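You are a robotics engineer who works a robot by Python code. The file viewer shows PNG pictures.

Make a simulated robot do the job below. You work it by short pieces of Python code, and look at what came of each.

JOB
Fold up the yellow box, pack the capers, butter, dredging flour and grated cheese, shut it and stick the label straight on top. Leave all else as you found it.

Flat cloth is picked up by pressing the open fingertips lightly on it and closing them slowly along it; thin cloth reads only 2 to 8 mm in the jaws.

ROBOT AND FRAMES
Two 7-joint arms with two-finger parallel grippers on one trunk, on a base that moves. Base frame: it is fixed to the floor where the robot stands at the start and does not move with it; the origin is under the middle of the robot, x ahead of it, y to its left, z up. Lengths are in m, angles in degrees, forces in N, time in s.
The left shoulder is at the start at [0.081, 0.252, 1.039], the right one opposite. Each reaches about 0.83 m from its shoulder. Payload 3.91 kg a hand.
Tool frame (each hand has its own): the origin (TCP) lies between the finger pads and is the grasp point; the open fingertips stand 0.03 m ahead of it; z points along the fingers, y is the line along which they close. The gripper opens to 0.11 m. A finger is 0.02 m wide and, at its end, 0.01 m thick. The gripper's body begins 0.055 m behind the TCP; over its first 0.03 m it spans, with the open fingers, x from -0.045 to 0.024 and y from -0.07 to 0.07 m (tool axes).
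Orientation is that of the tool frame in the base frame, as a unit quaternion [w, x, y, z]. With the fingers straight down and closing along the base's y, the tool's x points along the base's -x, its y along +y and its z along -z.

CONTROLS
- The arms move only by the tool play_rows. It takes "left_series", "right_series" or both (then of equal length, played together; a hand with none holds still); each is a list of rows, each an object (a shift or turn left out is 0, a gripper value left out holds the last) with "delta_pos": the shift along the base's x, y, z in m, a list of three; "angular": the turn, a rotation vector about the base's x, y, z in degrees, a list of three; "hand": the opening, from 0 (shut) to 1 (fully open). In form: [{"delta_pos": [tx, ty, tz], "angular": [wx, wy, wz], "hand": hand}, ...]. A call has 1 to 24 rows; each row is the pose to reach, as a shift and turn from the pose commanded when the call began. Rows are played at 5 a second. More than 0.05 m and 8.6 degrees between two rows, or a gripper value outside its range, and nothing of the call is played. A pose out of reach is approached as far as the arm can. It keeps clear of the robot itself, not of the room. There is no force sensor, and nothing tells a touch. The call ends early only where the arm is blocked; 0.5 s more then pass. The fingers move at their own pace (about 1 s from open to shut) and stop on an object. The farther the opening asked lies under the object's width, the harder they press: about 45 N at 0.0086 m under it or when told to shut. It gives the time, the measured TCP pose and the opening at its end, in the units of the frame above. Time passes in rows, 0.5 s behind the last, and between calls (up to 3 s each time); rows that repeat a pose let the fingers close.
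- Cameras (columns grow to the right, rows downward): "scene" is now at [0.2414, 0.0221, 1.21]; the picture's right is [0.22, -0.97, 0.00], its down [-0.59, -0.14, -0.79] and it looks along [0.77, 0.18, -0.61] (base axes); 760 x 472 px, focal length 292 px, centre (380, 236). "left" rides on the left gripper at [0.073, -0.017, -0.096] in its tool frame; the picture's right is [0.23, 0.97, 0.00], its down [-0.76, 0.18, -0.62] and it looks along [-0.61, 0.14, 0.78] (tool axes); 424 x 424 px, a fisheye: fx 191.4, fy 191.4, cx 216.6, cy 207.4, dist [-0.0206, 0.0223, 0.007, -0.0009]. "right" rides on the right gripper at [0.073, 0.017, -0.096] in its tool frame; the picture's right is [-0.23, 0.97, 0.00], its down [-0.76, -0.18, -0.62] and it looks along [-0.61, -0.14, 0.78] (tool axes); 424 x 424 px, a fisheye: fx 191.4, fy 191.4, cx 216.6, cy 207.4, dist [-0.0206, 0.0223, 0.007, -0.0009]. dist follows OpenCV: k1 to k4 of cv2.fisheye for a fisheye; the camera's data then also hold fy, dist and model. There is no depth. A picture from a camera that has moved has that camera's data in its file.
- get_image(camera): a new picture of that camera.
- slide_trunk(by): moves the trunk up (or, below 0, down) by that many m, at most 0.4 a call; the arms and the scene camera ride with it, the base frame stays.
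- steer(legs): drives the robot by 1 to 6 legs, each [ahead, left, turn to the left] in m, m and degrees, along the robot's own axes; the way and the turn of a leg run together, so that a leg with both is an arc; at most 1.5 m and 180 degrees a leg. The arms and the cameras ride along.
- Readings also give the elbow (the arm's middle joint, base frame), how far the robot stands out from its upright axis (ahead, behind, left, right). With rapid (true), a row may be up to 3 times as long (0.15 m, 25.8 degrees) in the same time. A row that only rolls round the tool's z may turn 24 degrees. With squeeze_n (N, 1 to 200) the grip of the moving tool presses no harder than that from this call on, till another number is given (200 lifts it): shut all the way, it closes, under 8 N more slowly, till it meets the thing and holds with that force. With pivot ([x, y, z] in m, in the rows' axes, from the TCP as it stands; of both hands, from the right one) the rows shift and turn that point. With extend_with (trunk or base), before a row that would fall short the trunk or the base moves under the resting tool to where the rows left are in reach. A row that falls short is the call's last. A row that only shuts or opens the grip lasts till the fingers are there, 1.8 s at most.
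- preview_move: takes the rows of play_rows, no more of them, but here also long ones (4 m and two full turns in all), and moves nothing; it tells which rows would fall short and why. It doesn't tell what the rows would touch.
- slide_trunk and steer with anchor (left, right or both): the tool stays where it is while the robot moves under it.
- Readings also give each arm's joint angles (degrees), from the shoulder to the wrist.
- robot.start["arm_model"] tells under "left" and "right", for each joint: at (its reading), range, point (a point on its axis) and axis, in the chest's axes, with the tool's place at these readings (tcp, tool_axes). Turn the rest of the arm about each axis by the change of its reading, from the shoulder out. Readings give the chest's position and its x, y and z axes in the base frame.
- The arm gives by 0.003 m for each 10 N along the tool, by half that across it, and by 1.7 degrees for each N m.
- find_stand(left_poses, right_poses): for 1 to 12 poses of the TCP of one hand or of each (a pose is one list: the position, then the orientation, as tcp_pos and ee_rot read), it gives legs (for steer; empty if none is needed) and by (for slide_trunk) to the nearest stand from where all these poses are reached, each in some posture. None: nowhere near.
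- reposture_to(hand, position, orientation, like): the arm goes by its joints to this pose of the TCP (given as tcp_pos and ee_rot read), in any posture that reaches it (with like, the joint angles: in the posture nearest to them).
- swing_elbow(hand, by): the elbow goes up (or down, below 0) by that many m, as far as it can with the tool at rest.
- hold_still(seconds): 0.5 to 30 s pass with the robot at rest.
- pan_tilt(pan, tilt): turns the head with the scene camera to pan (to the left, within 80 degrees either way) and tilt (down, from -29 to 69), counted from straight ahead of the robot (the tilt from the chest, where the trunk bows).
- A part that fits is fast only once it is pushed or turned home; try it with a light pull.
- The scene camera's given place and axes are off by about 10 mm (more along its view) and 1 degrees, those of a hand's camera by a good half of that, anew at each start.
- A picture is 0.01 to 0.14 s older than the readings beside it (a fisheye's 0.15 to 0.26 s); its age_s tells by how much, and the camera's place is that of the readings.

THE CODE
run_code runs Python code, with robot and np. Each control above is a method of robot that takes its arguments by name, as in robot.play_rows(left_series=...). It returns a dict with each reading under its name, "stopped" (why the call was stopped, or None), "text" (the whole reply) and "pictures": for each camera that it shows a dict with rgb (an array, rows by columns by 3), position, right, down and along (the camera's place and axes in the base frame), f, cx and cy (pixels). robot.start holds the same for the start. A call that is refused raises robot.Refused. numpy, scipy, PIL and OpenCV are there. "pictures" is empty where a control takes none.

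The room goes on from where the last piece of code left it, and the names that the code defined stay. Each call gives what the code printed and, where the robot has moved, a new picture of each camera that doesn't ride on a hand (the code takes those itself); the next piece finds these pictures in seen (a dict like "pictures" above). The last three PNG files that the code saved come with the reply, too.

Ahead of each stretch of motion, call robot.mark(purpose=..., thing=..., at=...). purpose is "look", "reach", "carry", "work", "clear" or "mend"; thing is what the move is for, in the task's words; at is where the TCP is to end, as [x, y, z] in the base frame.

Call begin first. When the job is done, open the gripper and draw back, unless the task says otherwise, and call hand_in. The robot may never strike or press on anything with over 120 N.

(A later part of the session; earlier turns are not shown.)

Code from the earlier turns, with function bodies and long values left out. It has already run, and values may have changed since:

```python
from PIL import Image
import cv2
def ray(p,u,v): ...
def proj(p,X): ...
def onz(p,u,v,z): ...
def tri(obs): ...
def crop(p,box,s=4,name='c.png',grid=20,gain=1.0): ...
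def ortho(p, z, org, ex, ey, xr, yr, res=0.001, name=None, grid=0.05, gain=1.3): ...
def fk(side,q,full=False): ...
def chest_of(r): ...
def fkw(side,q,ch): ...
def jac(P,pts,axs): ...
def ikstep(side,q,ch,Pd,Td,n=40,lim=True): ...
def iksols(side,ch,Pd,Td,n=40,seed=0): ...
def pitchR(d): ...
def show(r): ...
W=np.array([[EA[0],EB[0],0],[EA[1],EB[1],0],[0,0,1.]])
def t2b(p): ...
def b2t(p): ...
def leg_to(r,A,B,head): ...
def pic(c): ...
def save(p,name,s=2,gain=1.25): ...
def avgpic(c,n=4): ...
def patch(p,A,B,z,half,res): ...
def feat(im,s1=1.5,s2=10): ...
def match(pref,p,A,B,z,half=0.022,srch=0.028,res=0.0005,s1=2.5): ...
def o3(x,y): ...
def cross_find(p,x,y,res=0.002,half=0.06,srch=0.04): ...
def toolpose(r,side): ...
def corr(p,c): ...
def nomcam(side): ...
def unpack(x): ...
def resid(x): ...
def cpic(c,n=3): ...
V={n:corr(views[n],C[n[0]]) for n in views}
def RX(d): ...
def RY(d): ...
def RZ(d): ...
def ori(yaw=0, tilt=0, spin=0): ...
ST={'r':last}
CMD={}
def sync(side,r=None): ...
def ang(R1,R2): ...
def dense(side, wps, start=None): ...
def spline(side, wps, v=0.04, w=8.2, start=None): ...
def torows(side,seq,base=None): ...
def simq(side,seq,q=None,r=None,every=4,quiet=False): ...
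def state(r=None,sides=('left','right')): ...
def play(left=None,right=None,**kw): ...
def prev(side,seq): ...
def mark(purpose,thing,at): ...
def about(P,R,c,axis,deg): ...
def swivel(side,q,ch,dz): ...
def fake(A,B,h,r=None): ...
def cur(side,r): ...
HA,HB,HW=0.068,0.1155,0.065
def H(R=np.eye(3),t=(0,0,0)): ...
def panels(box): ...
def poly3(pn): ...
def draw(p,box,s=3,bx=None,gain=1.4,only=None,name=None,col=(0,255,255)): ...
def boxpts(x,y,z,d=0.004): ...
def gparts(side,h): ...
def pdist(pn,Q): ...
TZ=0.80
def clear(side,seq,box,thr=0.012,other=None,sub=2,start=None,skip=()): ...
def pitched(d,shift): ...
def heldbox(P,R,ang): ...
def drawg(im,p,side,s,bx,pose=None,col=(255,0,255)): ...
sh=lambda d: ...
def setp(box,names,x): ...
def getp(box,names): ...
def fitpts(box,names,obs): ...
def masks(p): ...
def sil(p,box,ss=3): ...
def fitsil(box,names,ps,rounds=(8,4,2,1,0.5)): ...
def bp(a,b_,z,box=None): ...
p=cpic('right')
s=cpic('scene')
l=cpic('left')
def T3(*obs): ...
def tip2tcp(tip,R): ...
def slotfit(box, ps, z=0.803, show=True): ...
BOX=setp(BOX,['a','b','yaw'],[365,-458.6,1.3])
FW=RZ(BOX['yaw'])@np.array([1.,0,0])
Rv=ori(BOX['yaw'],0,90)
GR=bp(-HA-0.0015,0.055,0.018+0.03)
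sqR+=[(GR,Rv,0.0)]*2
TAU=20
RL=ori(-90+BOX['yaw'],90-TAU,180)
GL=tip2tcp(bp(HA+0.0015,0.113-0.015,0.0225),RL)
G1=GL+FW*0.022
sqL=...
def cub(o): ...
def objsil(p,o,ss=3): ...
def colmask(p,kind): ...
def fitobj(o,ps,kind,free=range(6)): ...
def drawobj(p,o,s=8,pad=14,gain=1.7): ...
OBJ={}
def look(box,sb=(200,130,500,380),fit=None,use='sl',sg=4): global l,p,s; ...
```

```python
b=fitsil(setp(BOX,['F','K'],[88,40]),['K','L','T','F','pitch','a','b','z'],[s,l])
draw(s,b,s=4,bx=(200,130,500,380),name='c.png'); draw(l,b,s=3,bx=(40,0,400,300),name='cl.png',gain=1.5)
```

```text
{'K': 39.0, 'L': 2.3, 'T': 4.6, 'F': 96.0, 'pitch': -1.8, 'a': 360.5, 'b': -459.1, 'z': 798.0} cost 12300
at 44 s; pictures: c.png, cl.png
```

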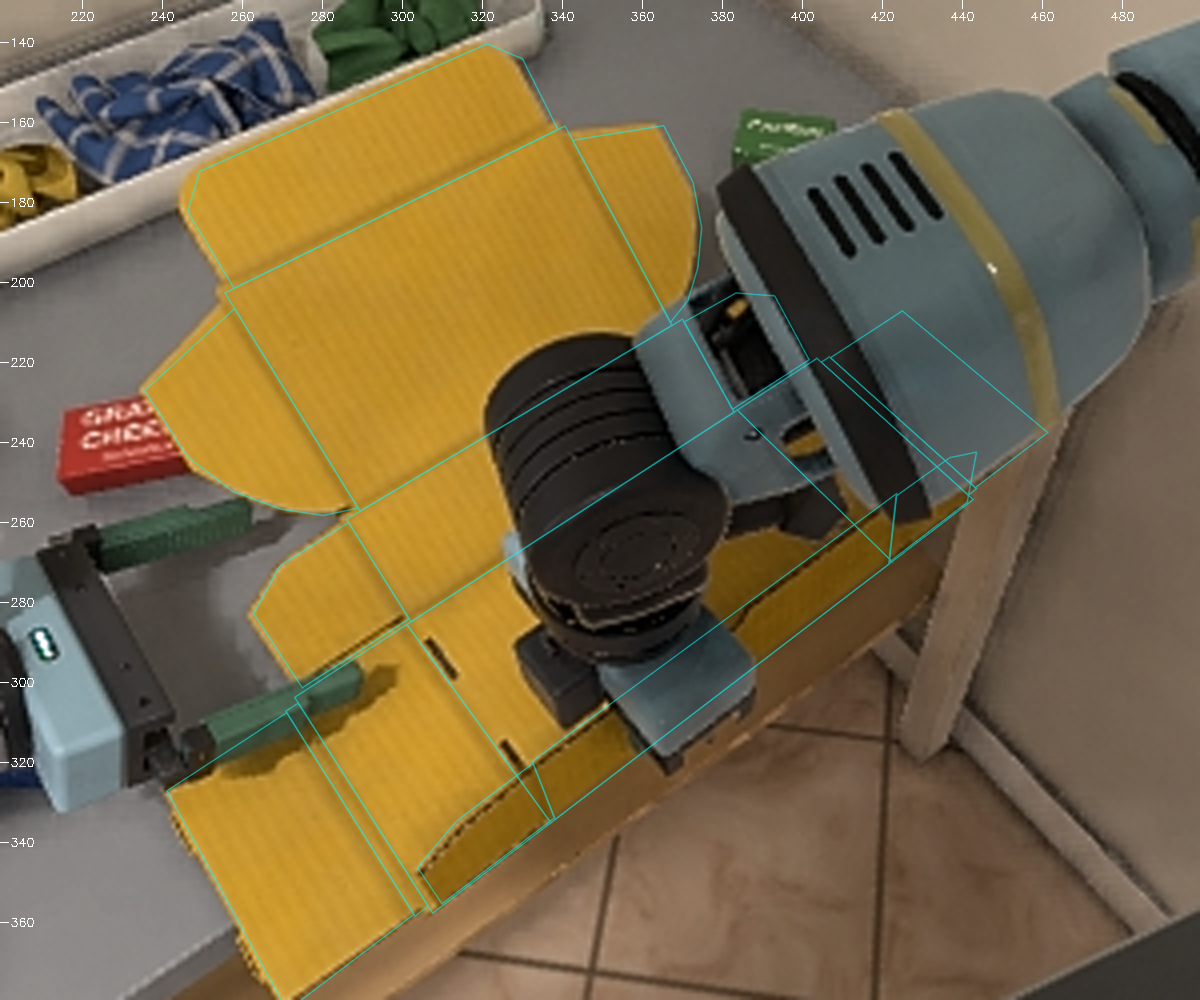

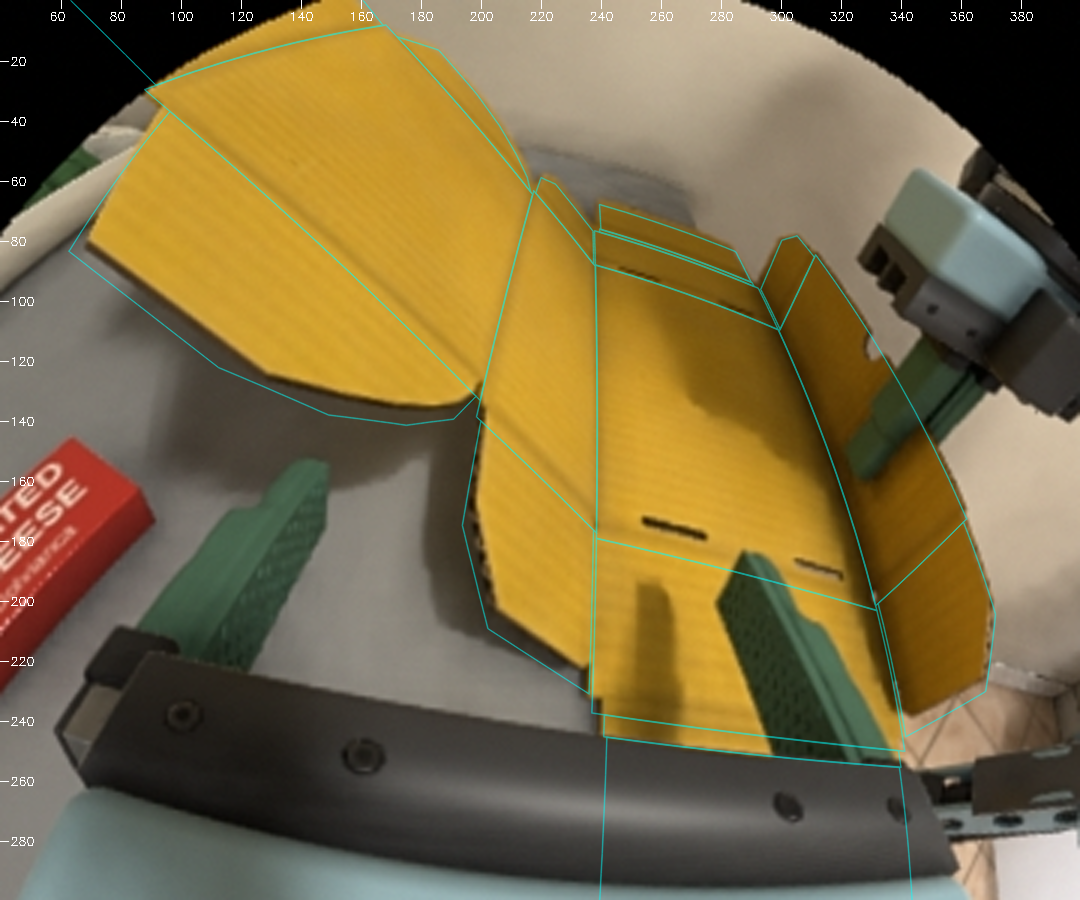

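```python
bx=(290,60,424,200); im=drawg(draw(l,None,s=6,bx=bx,gain=1.6),l,'right',6,bx); Image.fromarray(im).save('c.png')
Image.fromarray(np.hstack([drawobj(l,OBJ['cheese'],gain=1.2),drawobj(s,OBJ['cheese'])])).save('c2.png')
bx=(190,230,300,330); im=drawg(draw(s,None,s=8,bx=bx,gain=1.6),s,'left',8,bx); Image.fromarray(im).save('c3.png')
```

```text
at 44 s; pictures: c.png, c2.png, c3.png
```

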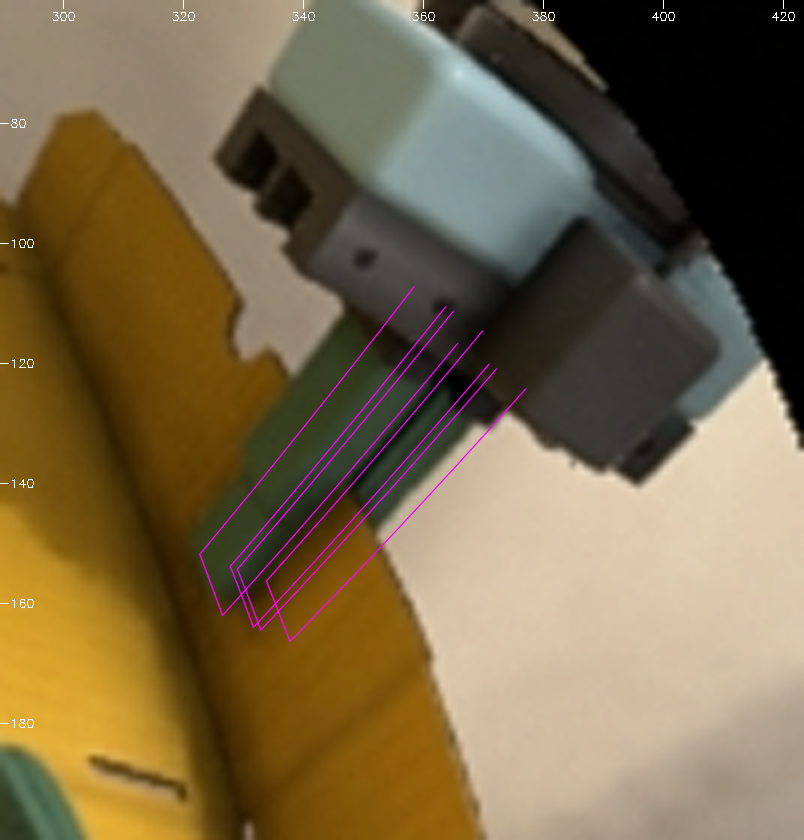

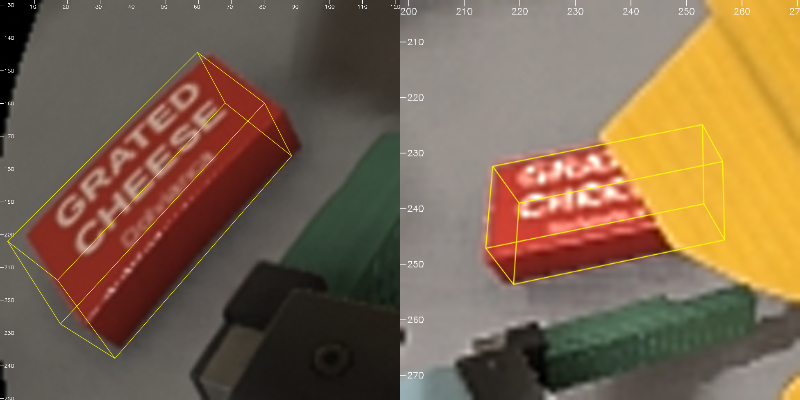

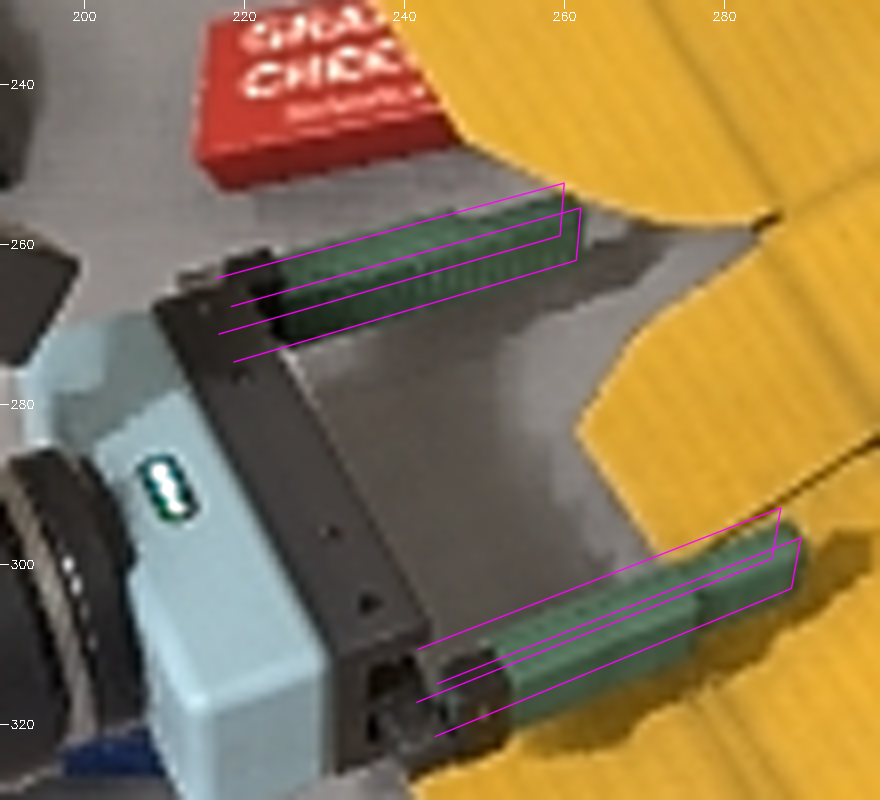

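```python
mark("work","yellow box",GL)
sq=sqL[-2:]+[(G1+(GL-G1)*u,RL,1-u*0.88) for u in (0.15,0.3,0.42,0.54,0.66,0.77,0.87,0.95,1.0)]
play(left=sq)
look(setp(BOX,['F','K'],[90,80]),sb=(200,110,500,380))
```

```text
left tcp [ 0.4331 -0.3303  0.834 ] err mm [ 1.5  0.5 -0.8] deg [ 0.3 -0.1  0.1] gap 0.0139 q [51.4, 28.2, -57.0, 85.3, 102.1, -31.1, 113.2] elbow [0.262 0.102 0.956]
t 46.4 stopped None out [0.543, 0.28, 0.468, 0.444] chest [-0.033 -0.219  1.21 ]
at 46 s; pictures: scene, c.png, cl.png, cr.png
```

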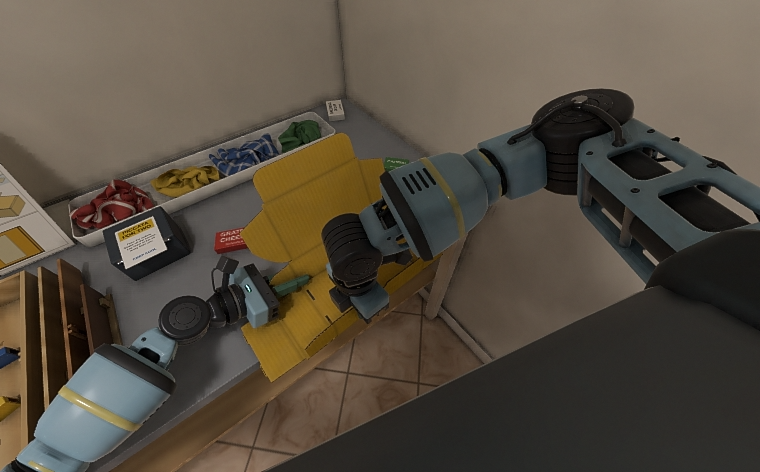

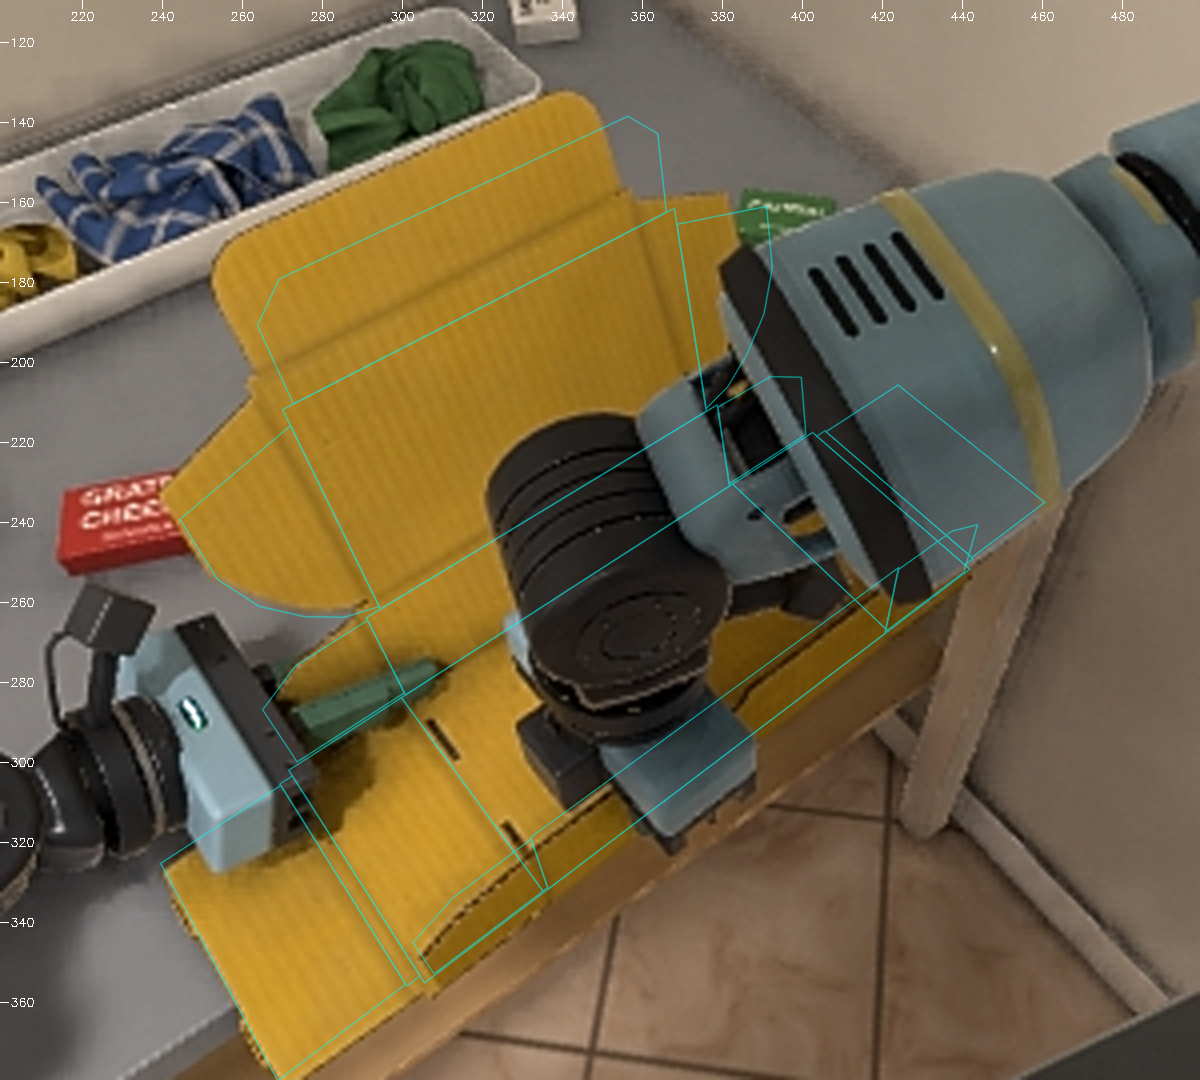

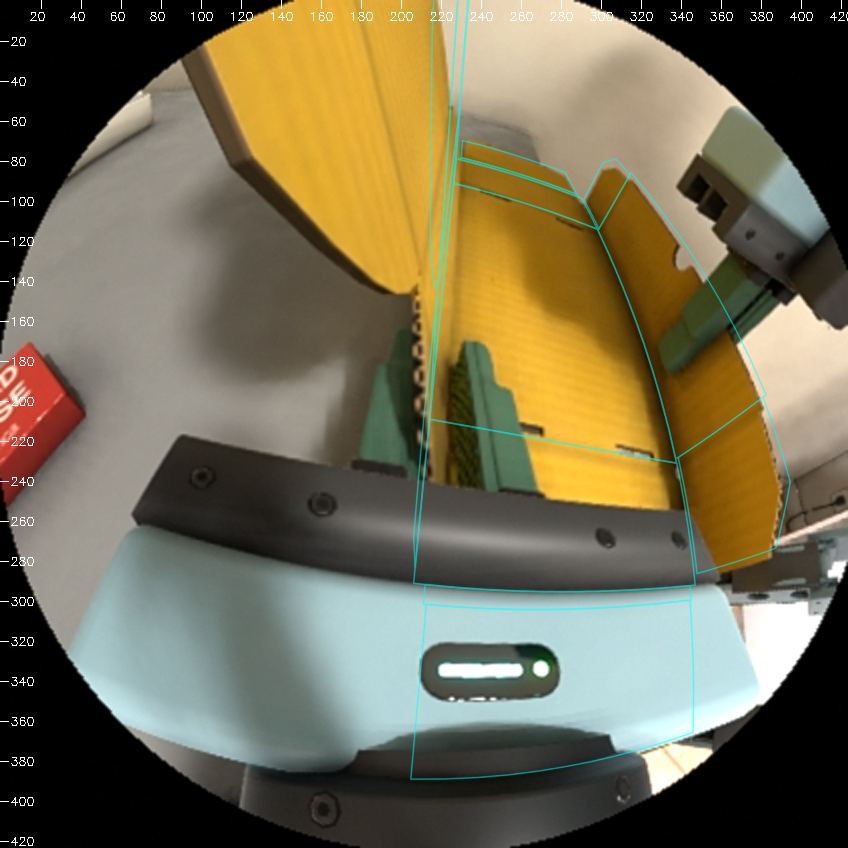

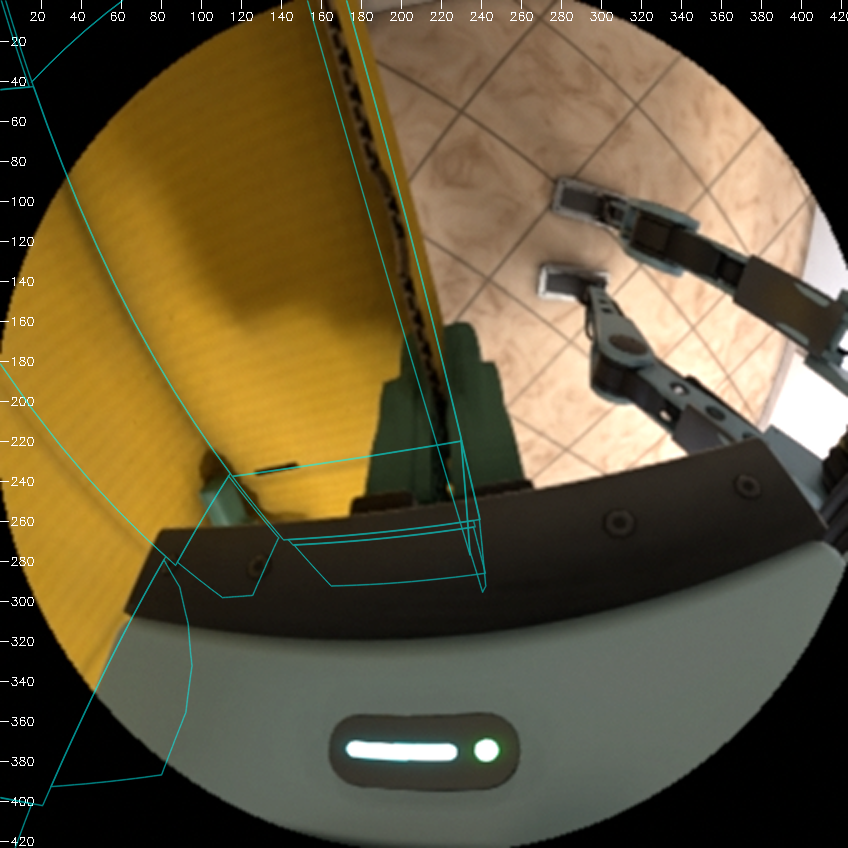

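```python
play(left=[(GL-FW*0.001,RL,0.0)])
look(setp(BOX,['F','K'],[90,90]),sb=(200,110,500,380))
```

```text
left tcp [ 0.43   -0.3314  0.8342] err mm [-0.6 -0.5 -0.6] deg [ 0.1  0.3 -0.2] gap 0.0023 q [51.3, 28.2, -57.1, 85.7, 102.1, -31.1, 113.5] elbow [0.262 0.104 0.953]
t 47.0 stopped None out [0.54, 0.28, 0.468, 0.444] chest [-0.033 -0.219  1.21 ]
at 47 s; pictures: scene, c.png, cl.png, cr.png
```

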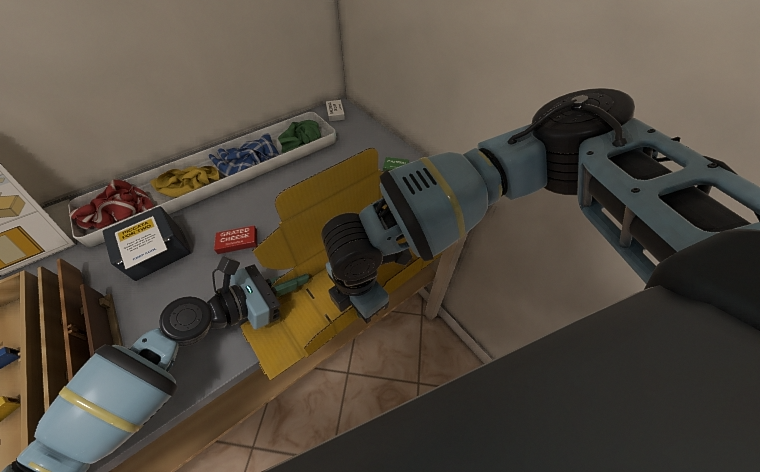

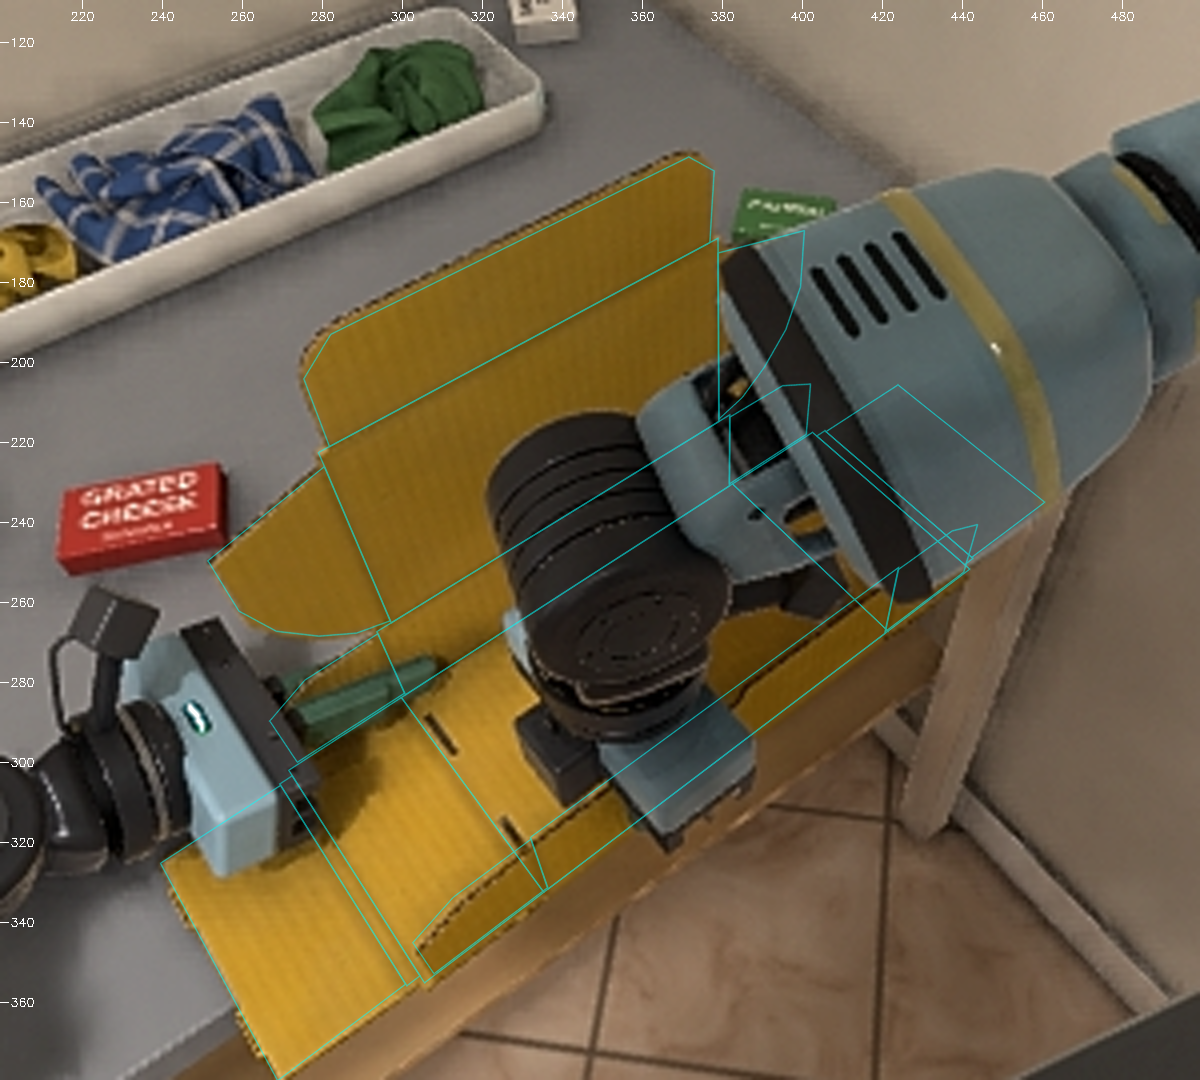

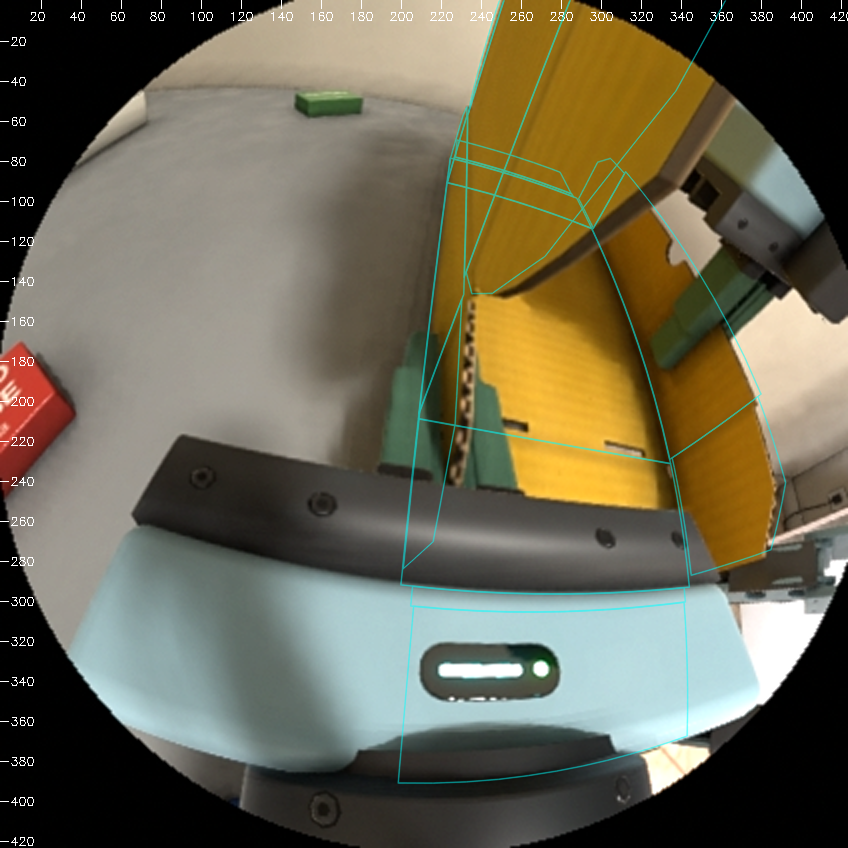

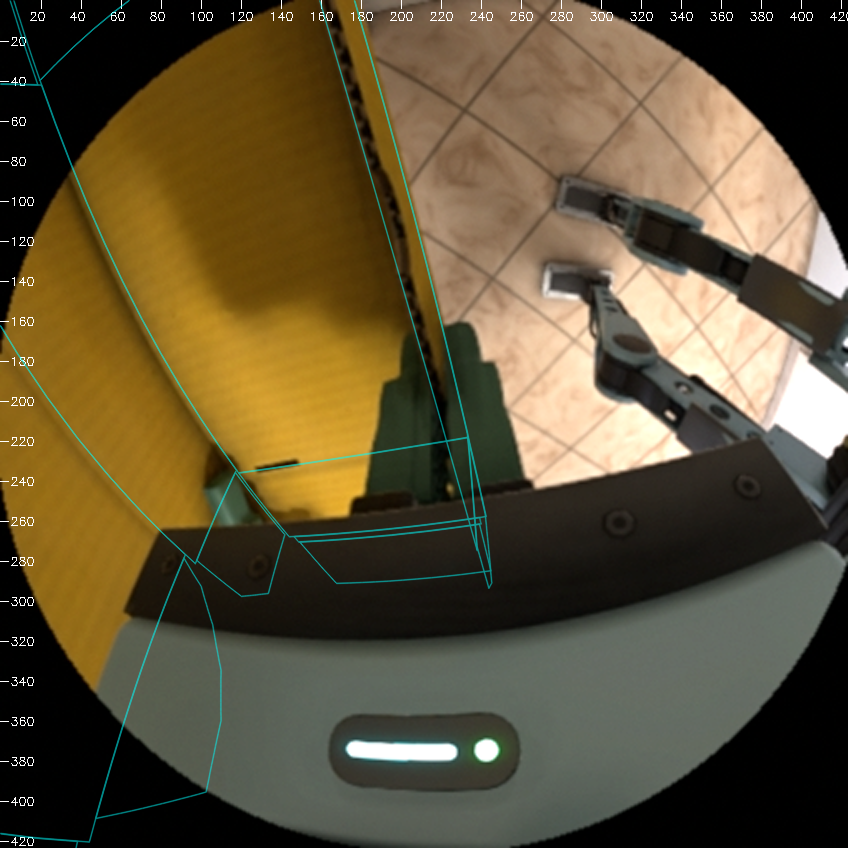

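```python
BOX=setp(BOX,['a','b','yaw','F','K','T'],[364.3,-458.3,1.2,90,90,3]); FW=RZ(BOX['yaw'])@np.array([1.,0,0]); AX=RZ(BOX['yaw'])@np.array([0,1.,0])
def fpose(tip,R,g,sg): return (np.array(tip)-R@np.array([0,sg*g/2,0.03]),R,g/0.11)
def frontpt(th,r,b_=0.055):
    t=np.radians(th); return bp(-HA-r*np.cos(t)-0.003*np.sin(t),b_,0.001+r*np.sin(t)-0.003*np.cos(t))
plan=[(86,0.022,0,0.02),(84,0.034,7,0.04),(88,0.046,14,0.055),(102,0.048,20,0.06),(118,0.048,22,0.06),(134,0.048,22,0.06),(148,0.048,22,0.06),(156,0.048,22,0.06)]
sqF=[fpose(frontpt(th,r),ori(BOX['yaw'],t,90),g,1) for th,r,t,g in plan]
clear('right',sqF,[setp(BOX,['F'],[q[0]]) for q in plan],other=CMD['left'],thr=0.012,sub=1); simq('right',sqF)
```

```text
0 [ 0.301 -0.405  0.855] f+:F 0
1 [ 0.305 -0.405  0.869] f+:F 3
2 [ 0.31  -0.404  0.885] f+:F 3
3 [ 0.32  -0.404  0.889] f+:F 3
4 [ 0.332 -0.404  0.886] f+:F 3
5 [ 0.343 -0.404  0.879] f+:F 4
6 [ 0.351 -0.404  0.87 ] f+:F 4
7 [ 0.354 -0.403  0.864] f+:F 4
3 [ 0.32  -0.404  0.889] [ 104.   30. -111.  121.   53.  -69.   -6.] elbow [ 0.17 -0.68  1.17] wrist [ 0.26 -0.41  1.07] 
7 [ 0.354 -0.403  0.864] [ 102.   27. -112.  113.   50.  -65.   -8.] elbow [ 0.18 -0.67  1.15] wrist [ 0.28 -0.4   1.04]
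at 47 s; pictures: none, as the robot has not moved
```

```python
plan=[(78,0.022,0,0.026),(74,0.034,7,0.045),(80,0.046,14,0.058),(96,0.048,20,0.06),(114,0.048,22,0.06),(131,0.048,22,0.06),(146,0.048,22,0.06),(156,0.048,22,0.06)]
sqF=[fpose(frontpt(th,r),ori(BOX['yaw'],t,90),g,1) for th,r,t,g in plan]
mark("work","yellow box",sqF[-1][0])
play(right=sqF)
b=look(setp(BOX,['F'],[156]),sb=(220,130,500,380))
```

```text
right tcp [ 0.3528 -0.401   0.8727] err mm [-1.6  2.5  8.4] deg [0.  0.7 0.1] gap 0.0603 q [102.5, 27.3, -110.9, 113.4, 52.2, -65.8, -8.7] elbow [ 0.179 -0.673  1.158]
t 49.1 stopped None out [0.541, 0.28, 0.467, 0.45] chest [-0.032 -0.22   1.21 ]
at 51 s; pictures: scene, c.png, cl.png, cr.png
```

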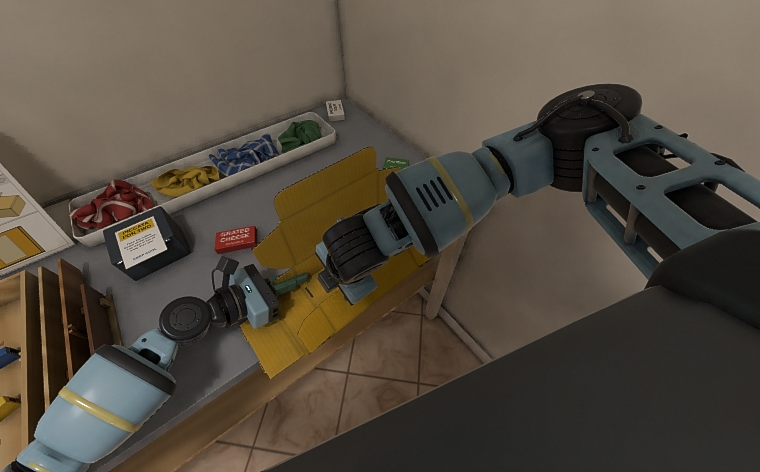

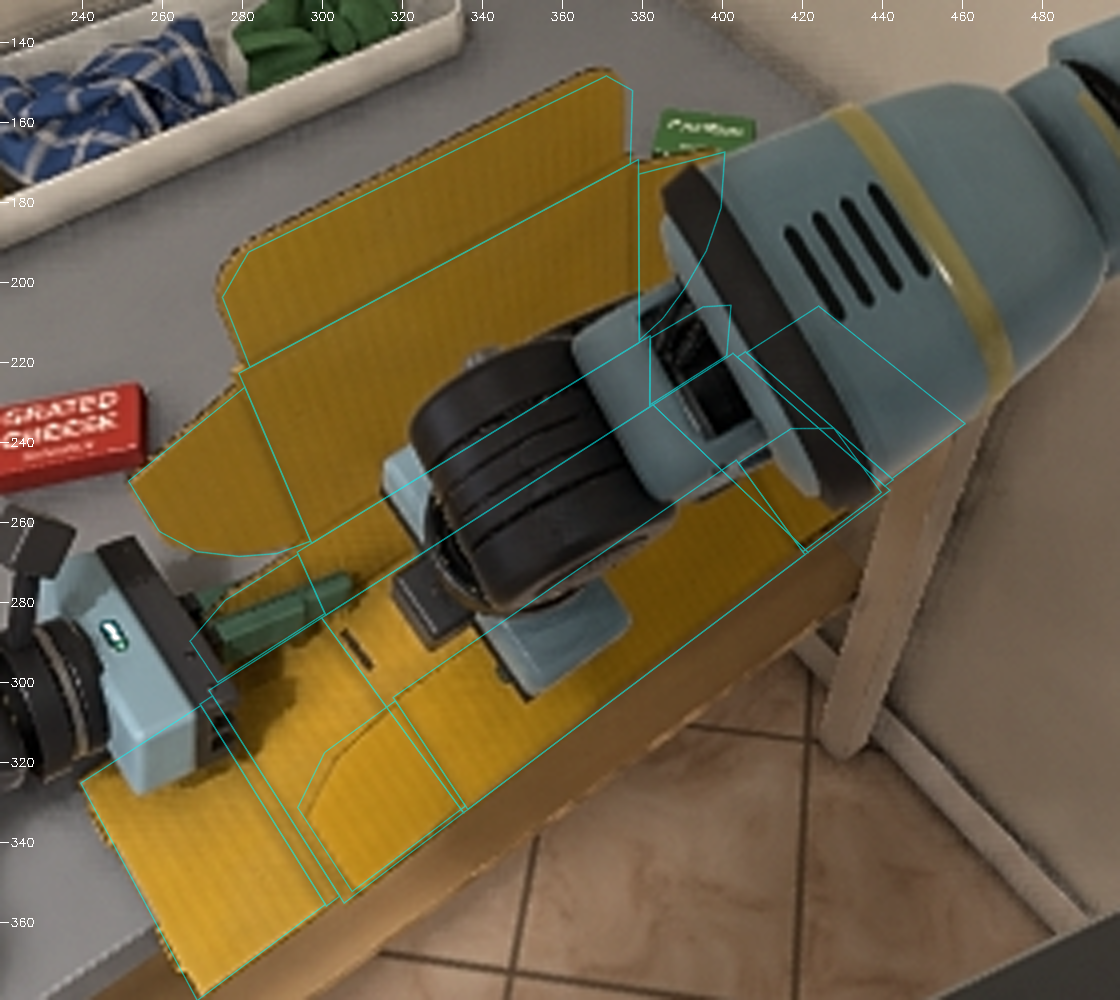

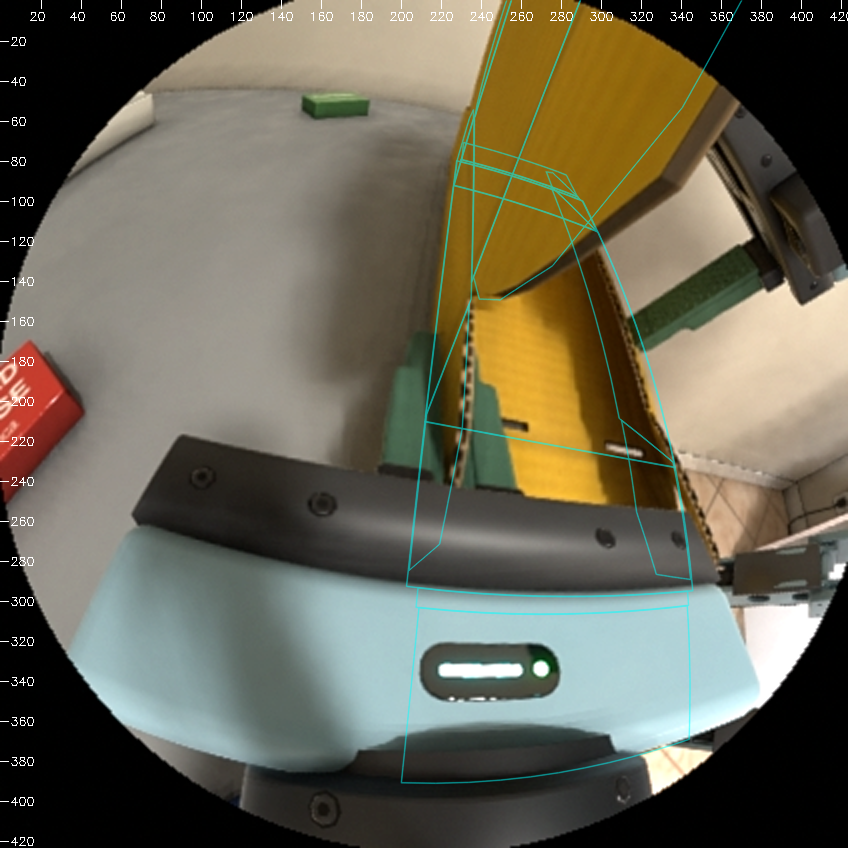

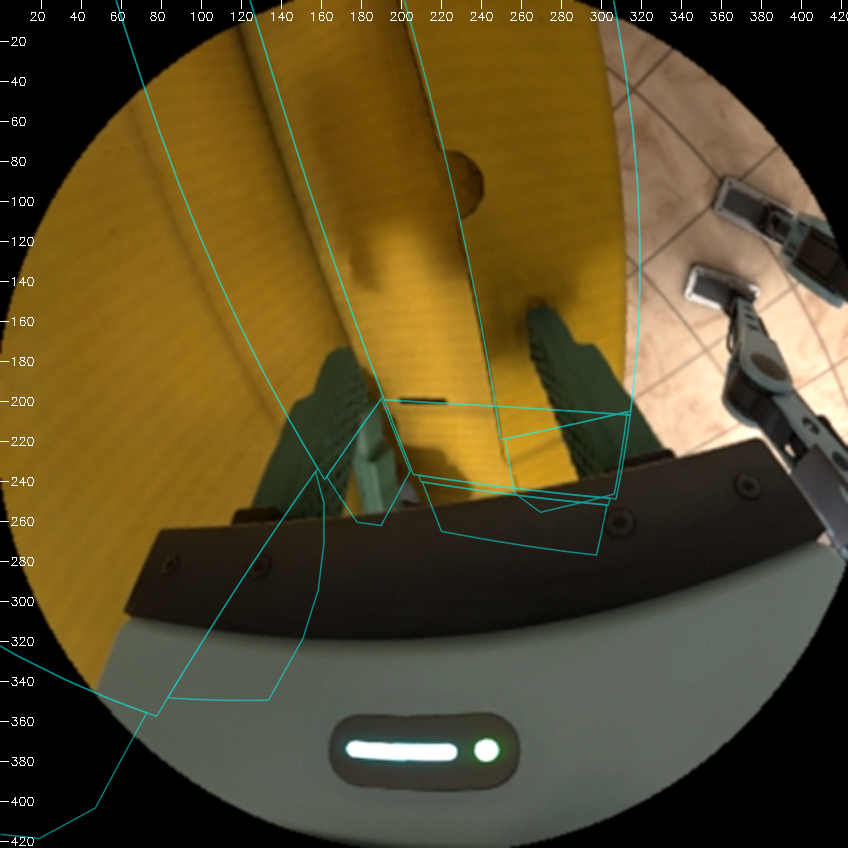

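```python
b=fitsil(setp(BOX,['F'],[145]),['F'],[l]); 
plan=[(140,0.048,22,0.06),(122,0.048,22,0.06),(104,0.048,20,0.06),(86,0.05,16,0.06),(68,0.055,12,0.06)]
sq=[fpose(frontpt(th,r),ori(BOX['yaw'],t,90),g,1) for th,r,t,g in plan]
mark("work","yellow box",sq[-1][0])
play(right=sq)
b=look(setp(BOX,['F'],[80]),sb=(220,130,500,380),fit=['F'],use='lr')
```

```text
{'F': 153.0} cost 3202
right tcp [ 0.2945 -0.4019  0.8899] err mm [-0.4  2.8  1.4] deg [-0.1 -0.1 -0.2] gap 0.06 q [105.5, 29.7, -110.6, 121.7, 62.3, -70.8, -8.0] elbow [ 0.168 -0.685  1.176]
t 52.6 stopped None out [0.541, 0.28, 0.468, 0.463] chest [-0.031 -0.22   1.209]
{'F': 93.0} cost 3918
at 53 s; pictures: scene, c.png, cl.png, cr.png
```

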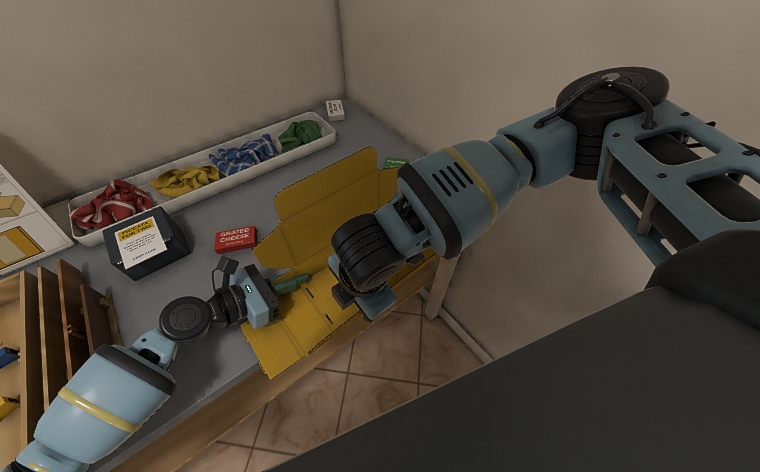

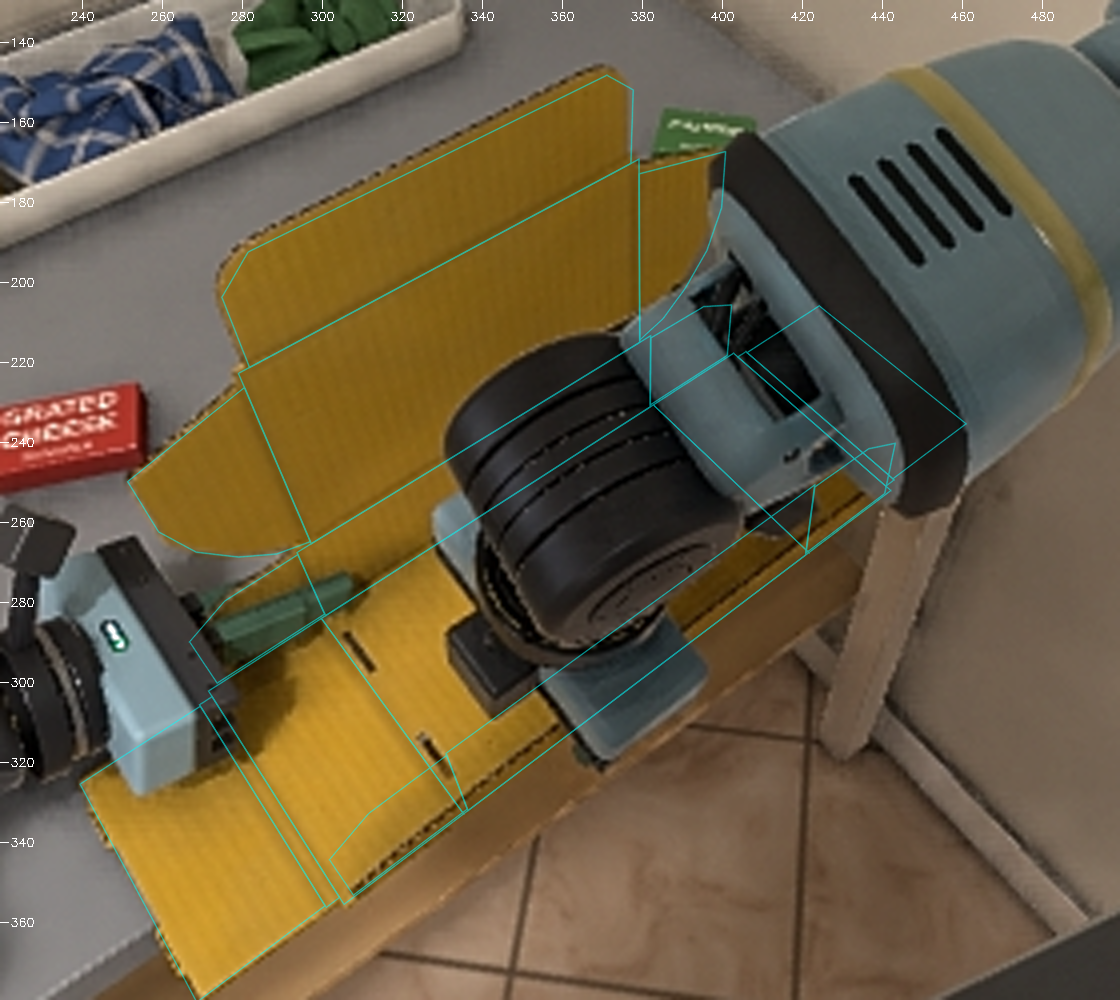

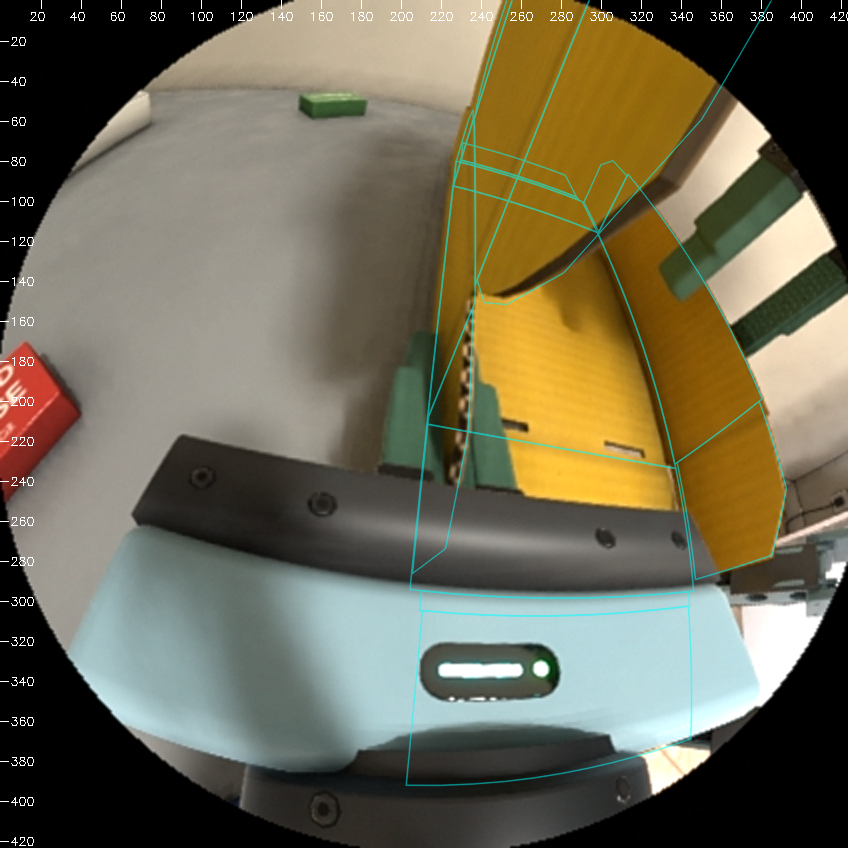

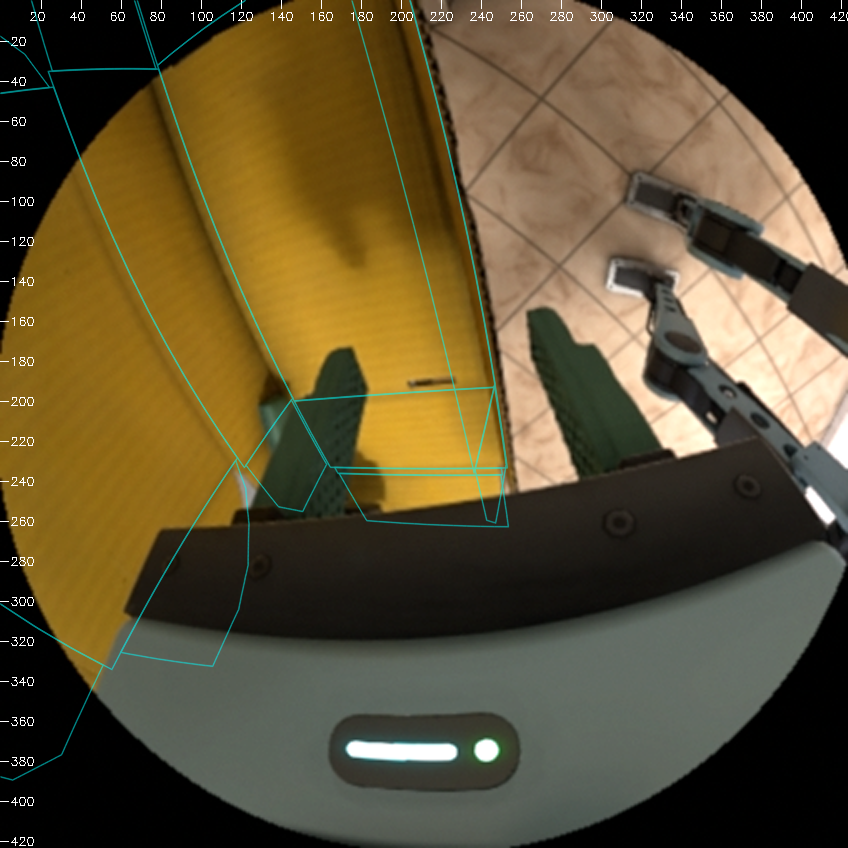

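```python
BOX=setp(BOX,['F'],[77]); Y=BOX['yaw']
def earF(phi,r,g,side=-1,z=0.024):
    t=np.radians(phi); d=0.003+0.008*abs(np.cos(t))+0.012*abs(np.sin(t))
    a=-HA-0.002+r*np.sin(t)-d*np.cos(t)-0.008; b_=side*(0.113+r*np.cos(t)+d*np.sin(t))
    return fpose(bp(a,b_,z),ori(Y,0,90),g,-1)
s_=earF(-28,0.042,0.06)
sqA=spline('right',[(CMD['right'][0]+[-0.005,-0.03,0.026],ori(Y,8,90),0.545),(s_[0]+[0.005,0.03,0.055],ori(Y,0,90),0.545),s_+(0.03,)])
planE=[(0,0.06),(28,0.06),(55,0.06),(80,0.06),(102,0.058),(120,0.05),(133,0.042),(140,0.038)]
sqE=[earF(ph,0.042,g) for ph,g in planE]
clear('right',sqA,BOX,other=CMD['left'])
clear('right',sqE,[setp(BOX,['FR','F'],[q[0],85]) for q in planE],start=sqA[-1],sub=1)
rest=dense('right',[((0.36,-0.69,0.87),ori(0,25,0),1.0),((0.43,-0.70,0.85),),((0.38,-0.60,0.85),),((0.28,-0.70,0.80),ori(0,50,0)),((0.33,-0.60,0.92),ori(0,30,0))],start=sqE[-1])
ch=chest_of(ST['r'])
for dz in (-0.12,-0.2):
    q=swivel('right',np.array(ST['r']['right_joint angles']),ch,dz); print(dz,np.round(q),b2t(fkw('right',q,ch)[2][3]))
    simq('right',sqA+sqE+rest,q=q)
```

```text
0 [ 0.249 -0.616  0.856] f-:FR 0
1 [ 0.265 -0.618  0.856] f-:FR 0
2 [ 0.284 -0.611  0.856] f-:FR 1
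3 [ 0.298 -0.596  0.856] f-:FR 2
4 [ 0.304 -0.58   0.856] f-:FR 3
5 [ 0.309 -0.567  0.856] f+:F 9 f+:FR 10 f-:FR 4
6 [ 0.31  -0.556  0.856] f+:F 4 f+:FR 6 f-:FR 4
7 [ 0.309 -0.551  0.856] f+:F 3 f+:FR 8 f-:FR 4
-0.12 [ 78.  32. -81. 122.  52. -92. -22.] [ 0.1263 -0.6828  1.0521]
3 [ 0.239 -0.551  0.912] [ 78.  58. -74. 127.  70. -90. -40.] elbow [ 0.02 -0.77  1.11] wrist [ 0.23 -0.55  1.1 ] 
7 [ 0.249 -0.616  0.856] [ 74.  62. -76. 115.  68. -81. -54.] elbow [-0.01 -0.78  1.1 ] wrist [ 0.25 -0.62  1.05] 
11 [ 0.304 -0.58   0.856] [ 77.  50. -76. 107.  68. -85. -52.] elbow [ 0.05 -0.75  1.08] wrist [ 0.3  -0.58  1.05] 
15 [ 0.313 -0.563  0.857] [ 76.  49. -75. 107.  67. -84. -43.] elbow [ 0.06 -0.75  1.08] wrist [ 0.31 -0.57  1.05] 
19 [ 0.33  -0.609  0.862] [ 72.  55. -68. 105.  67. -75. -22.] elbow [ 0.02 -0.76  1.08] wrist [ 0.3  -0.63  1.05] 
23 [ 0.347 -0.655  0.866] [ 67.  59. -63. 103.  63. -66.   3.] elbow [-0.   -0.77  1.08] wrist [ 0.28 -0.67  1.05] 
27 [ 0.395 -0.695  0.86 ] [ 67.  54. -60.  92.  58. -62.  20.] elbow [ 0.01 -0.76  1.07] wrist [ 0.31 -0.69  1.03] 
31 [ 0.38 -0.6   0.85] [ 65.  50. -63. 104.  47. -67.  36.] elbow [ 0.03 -0.74  1.05] wrist [ 0.3  -0.6   1.02] 
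35 [ 0.28 -0.7   0.8 ] [ 30.  71. -50. 109.   7. -22.  62.] elbow [-0.12 -0.78  1.08] wrist [ 0.13 -0.7   0.92] 
39 [ 0.32  -0.62   0.896] [ 59.  65. -59. 122.  42. -60.  43.] elbow [-0.05 -0.78  1.09] wrist [ 0.21 -0.62  1.05] 
40 [ 0.33 -0.6   0.92] [ 64.  61. -59. 122.  48. -69.  43.] elbow [-0.02 -0.77  1.08] wrist [ 0.23 -0.6   1.08] 
-0.2 [  58.   26.  -59.  122.   40. -106.  -36.] [ 0.0875 -0.6407  0.9713]
3 [ 0.239 -0.551  0.912] [  54.   49.  -44.  127.   61. -106.  -48.] elbow [ 0.   -0.74  1.02] wrist [ 0.23 -0.55  1.1 ] 
7 [ 0.249 -0.616  0.856] [ 49.  54. -44. 115.  59. -96. -61.] elbow [-0.03 -0.75  1.03] wrist [ 0.25 -0.62  1.05] 
11 [ 0.304 -0.58   0.856] [  56.   43.  -47.  107.   55. -100.  -60.] elbow [ 0.03 -0.72  1.01] wrist [ 0.3  -0.58  1.05] 
15 [ 0.313 -0.563  0.857] [  55.   40.  -46.  107.   54. -100.  -52.] elbow [ 0.04 -0.71  1.  ] wrist [ 0.31 -0.57  1.05] 
19 [ 0.33  -0.609  0.862] [ 49.  43. -35. 105.  53. -92. -32.] elbow [ 0.01 -0.71  0.99] wrist [ 0.3  -0.63  1.05] 
23 [ 0.347 -0.655  0.866] [ 44.  43. -25. 103.  50. -85. -11.] elbow [-0.01 -0.71  0.98] wrist [ 0.28 -0.67  1.05] 
27 [ 0.395 -0.695  0.86 ] [ 46.  37. -22.  92.  42. -80.   4.] elbow [ 0.01 -0.69  0.97] wrist [ 0.31 -0.69  1.03] 
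31 [ 0.38 -0.6   0.85] [ 42.  32. -27. 104.  34. -84.  15.] elbow [ 0.01 -0.66  0.95] wrist [ 0.3  -0.6   1.02] 
35 [ 0.28 -0.7   0.8 ] [  6.  48.  -8. 109.  39. -34.   7.] elbow [-0.17 -0.7   0.98] wrist [ 0.13 -0.7   0.92] 
39 [ 0.32  -0.62   0.896] [ 30.  44. -18. 122.  37. -78.  20.] elbow [-0.07 -0.7   0.96] wrist [ 0.21 -0.62  1.05] 
40 [ 0.33 -0.6   0.92] [ 38.  41. -21. 122.  38. -89.  22.] elbow [-0.03 -0.7   0.97] wrist [ 0.24 -0.6   1.08]
at 53 s; pictures: none, as the robot has not moved
```

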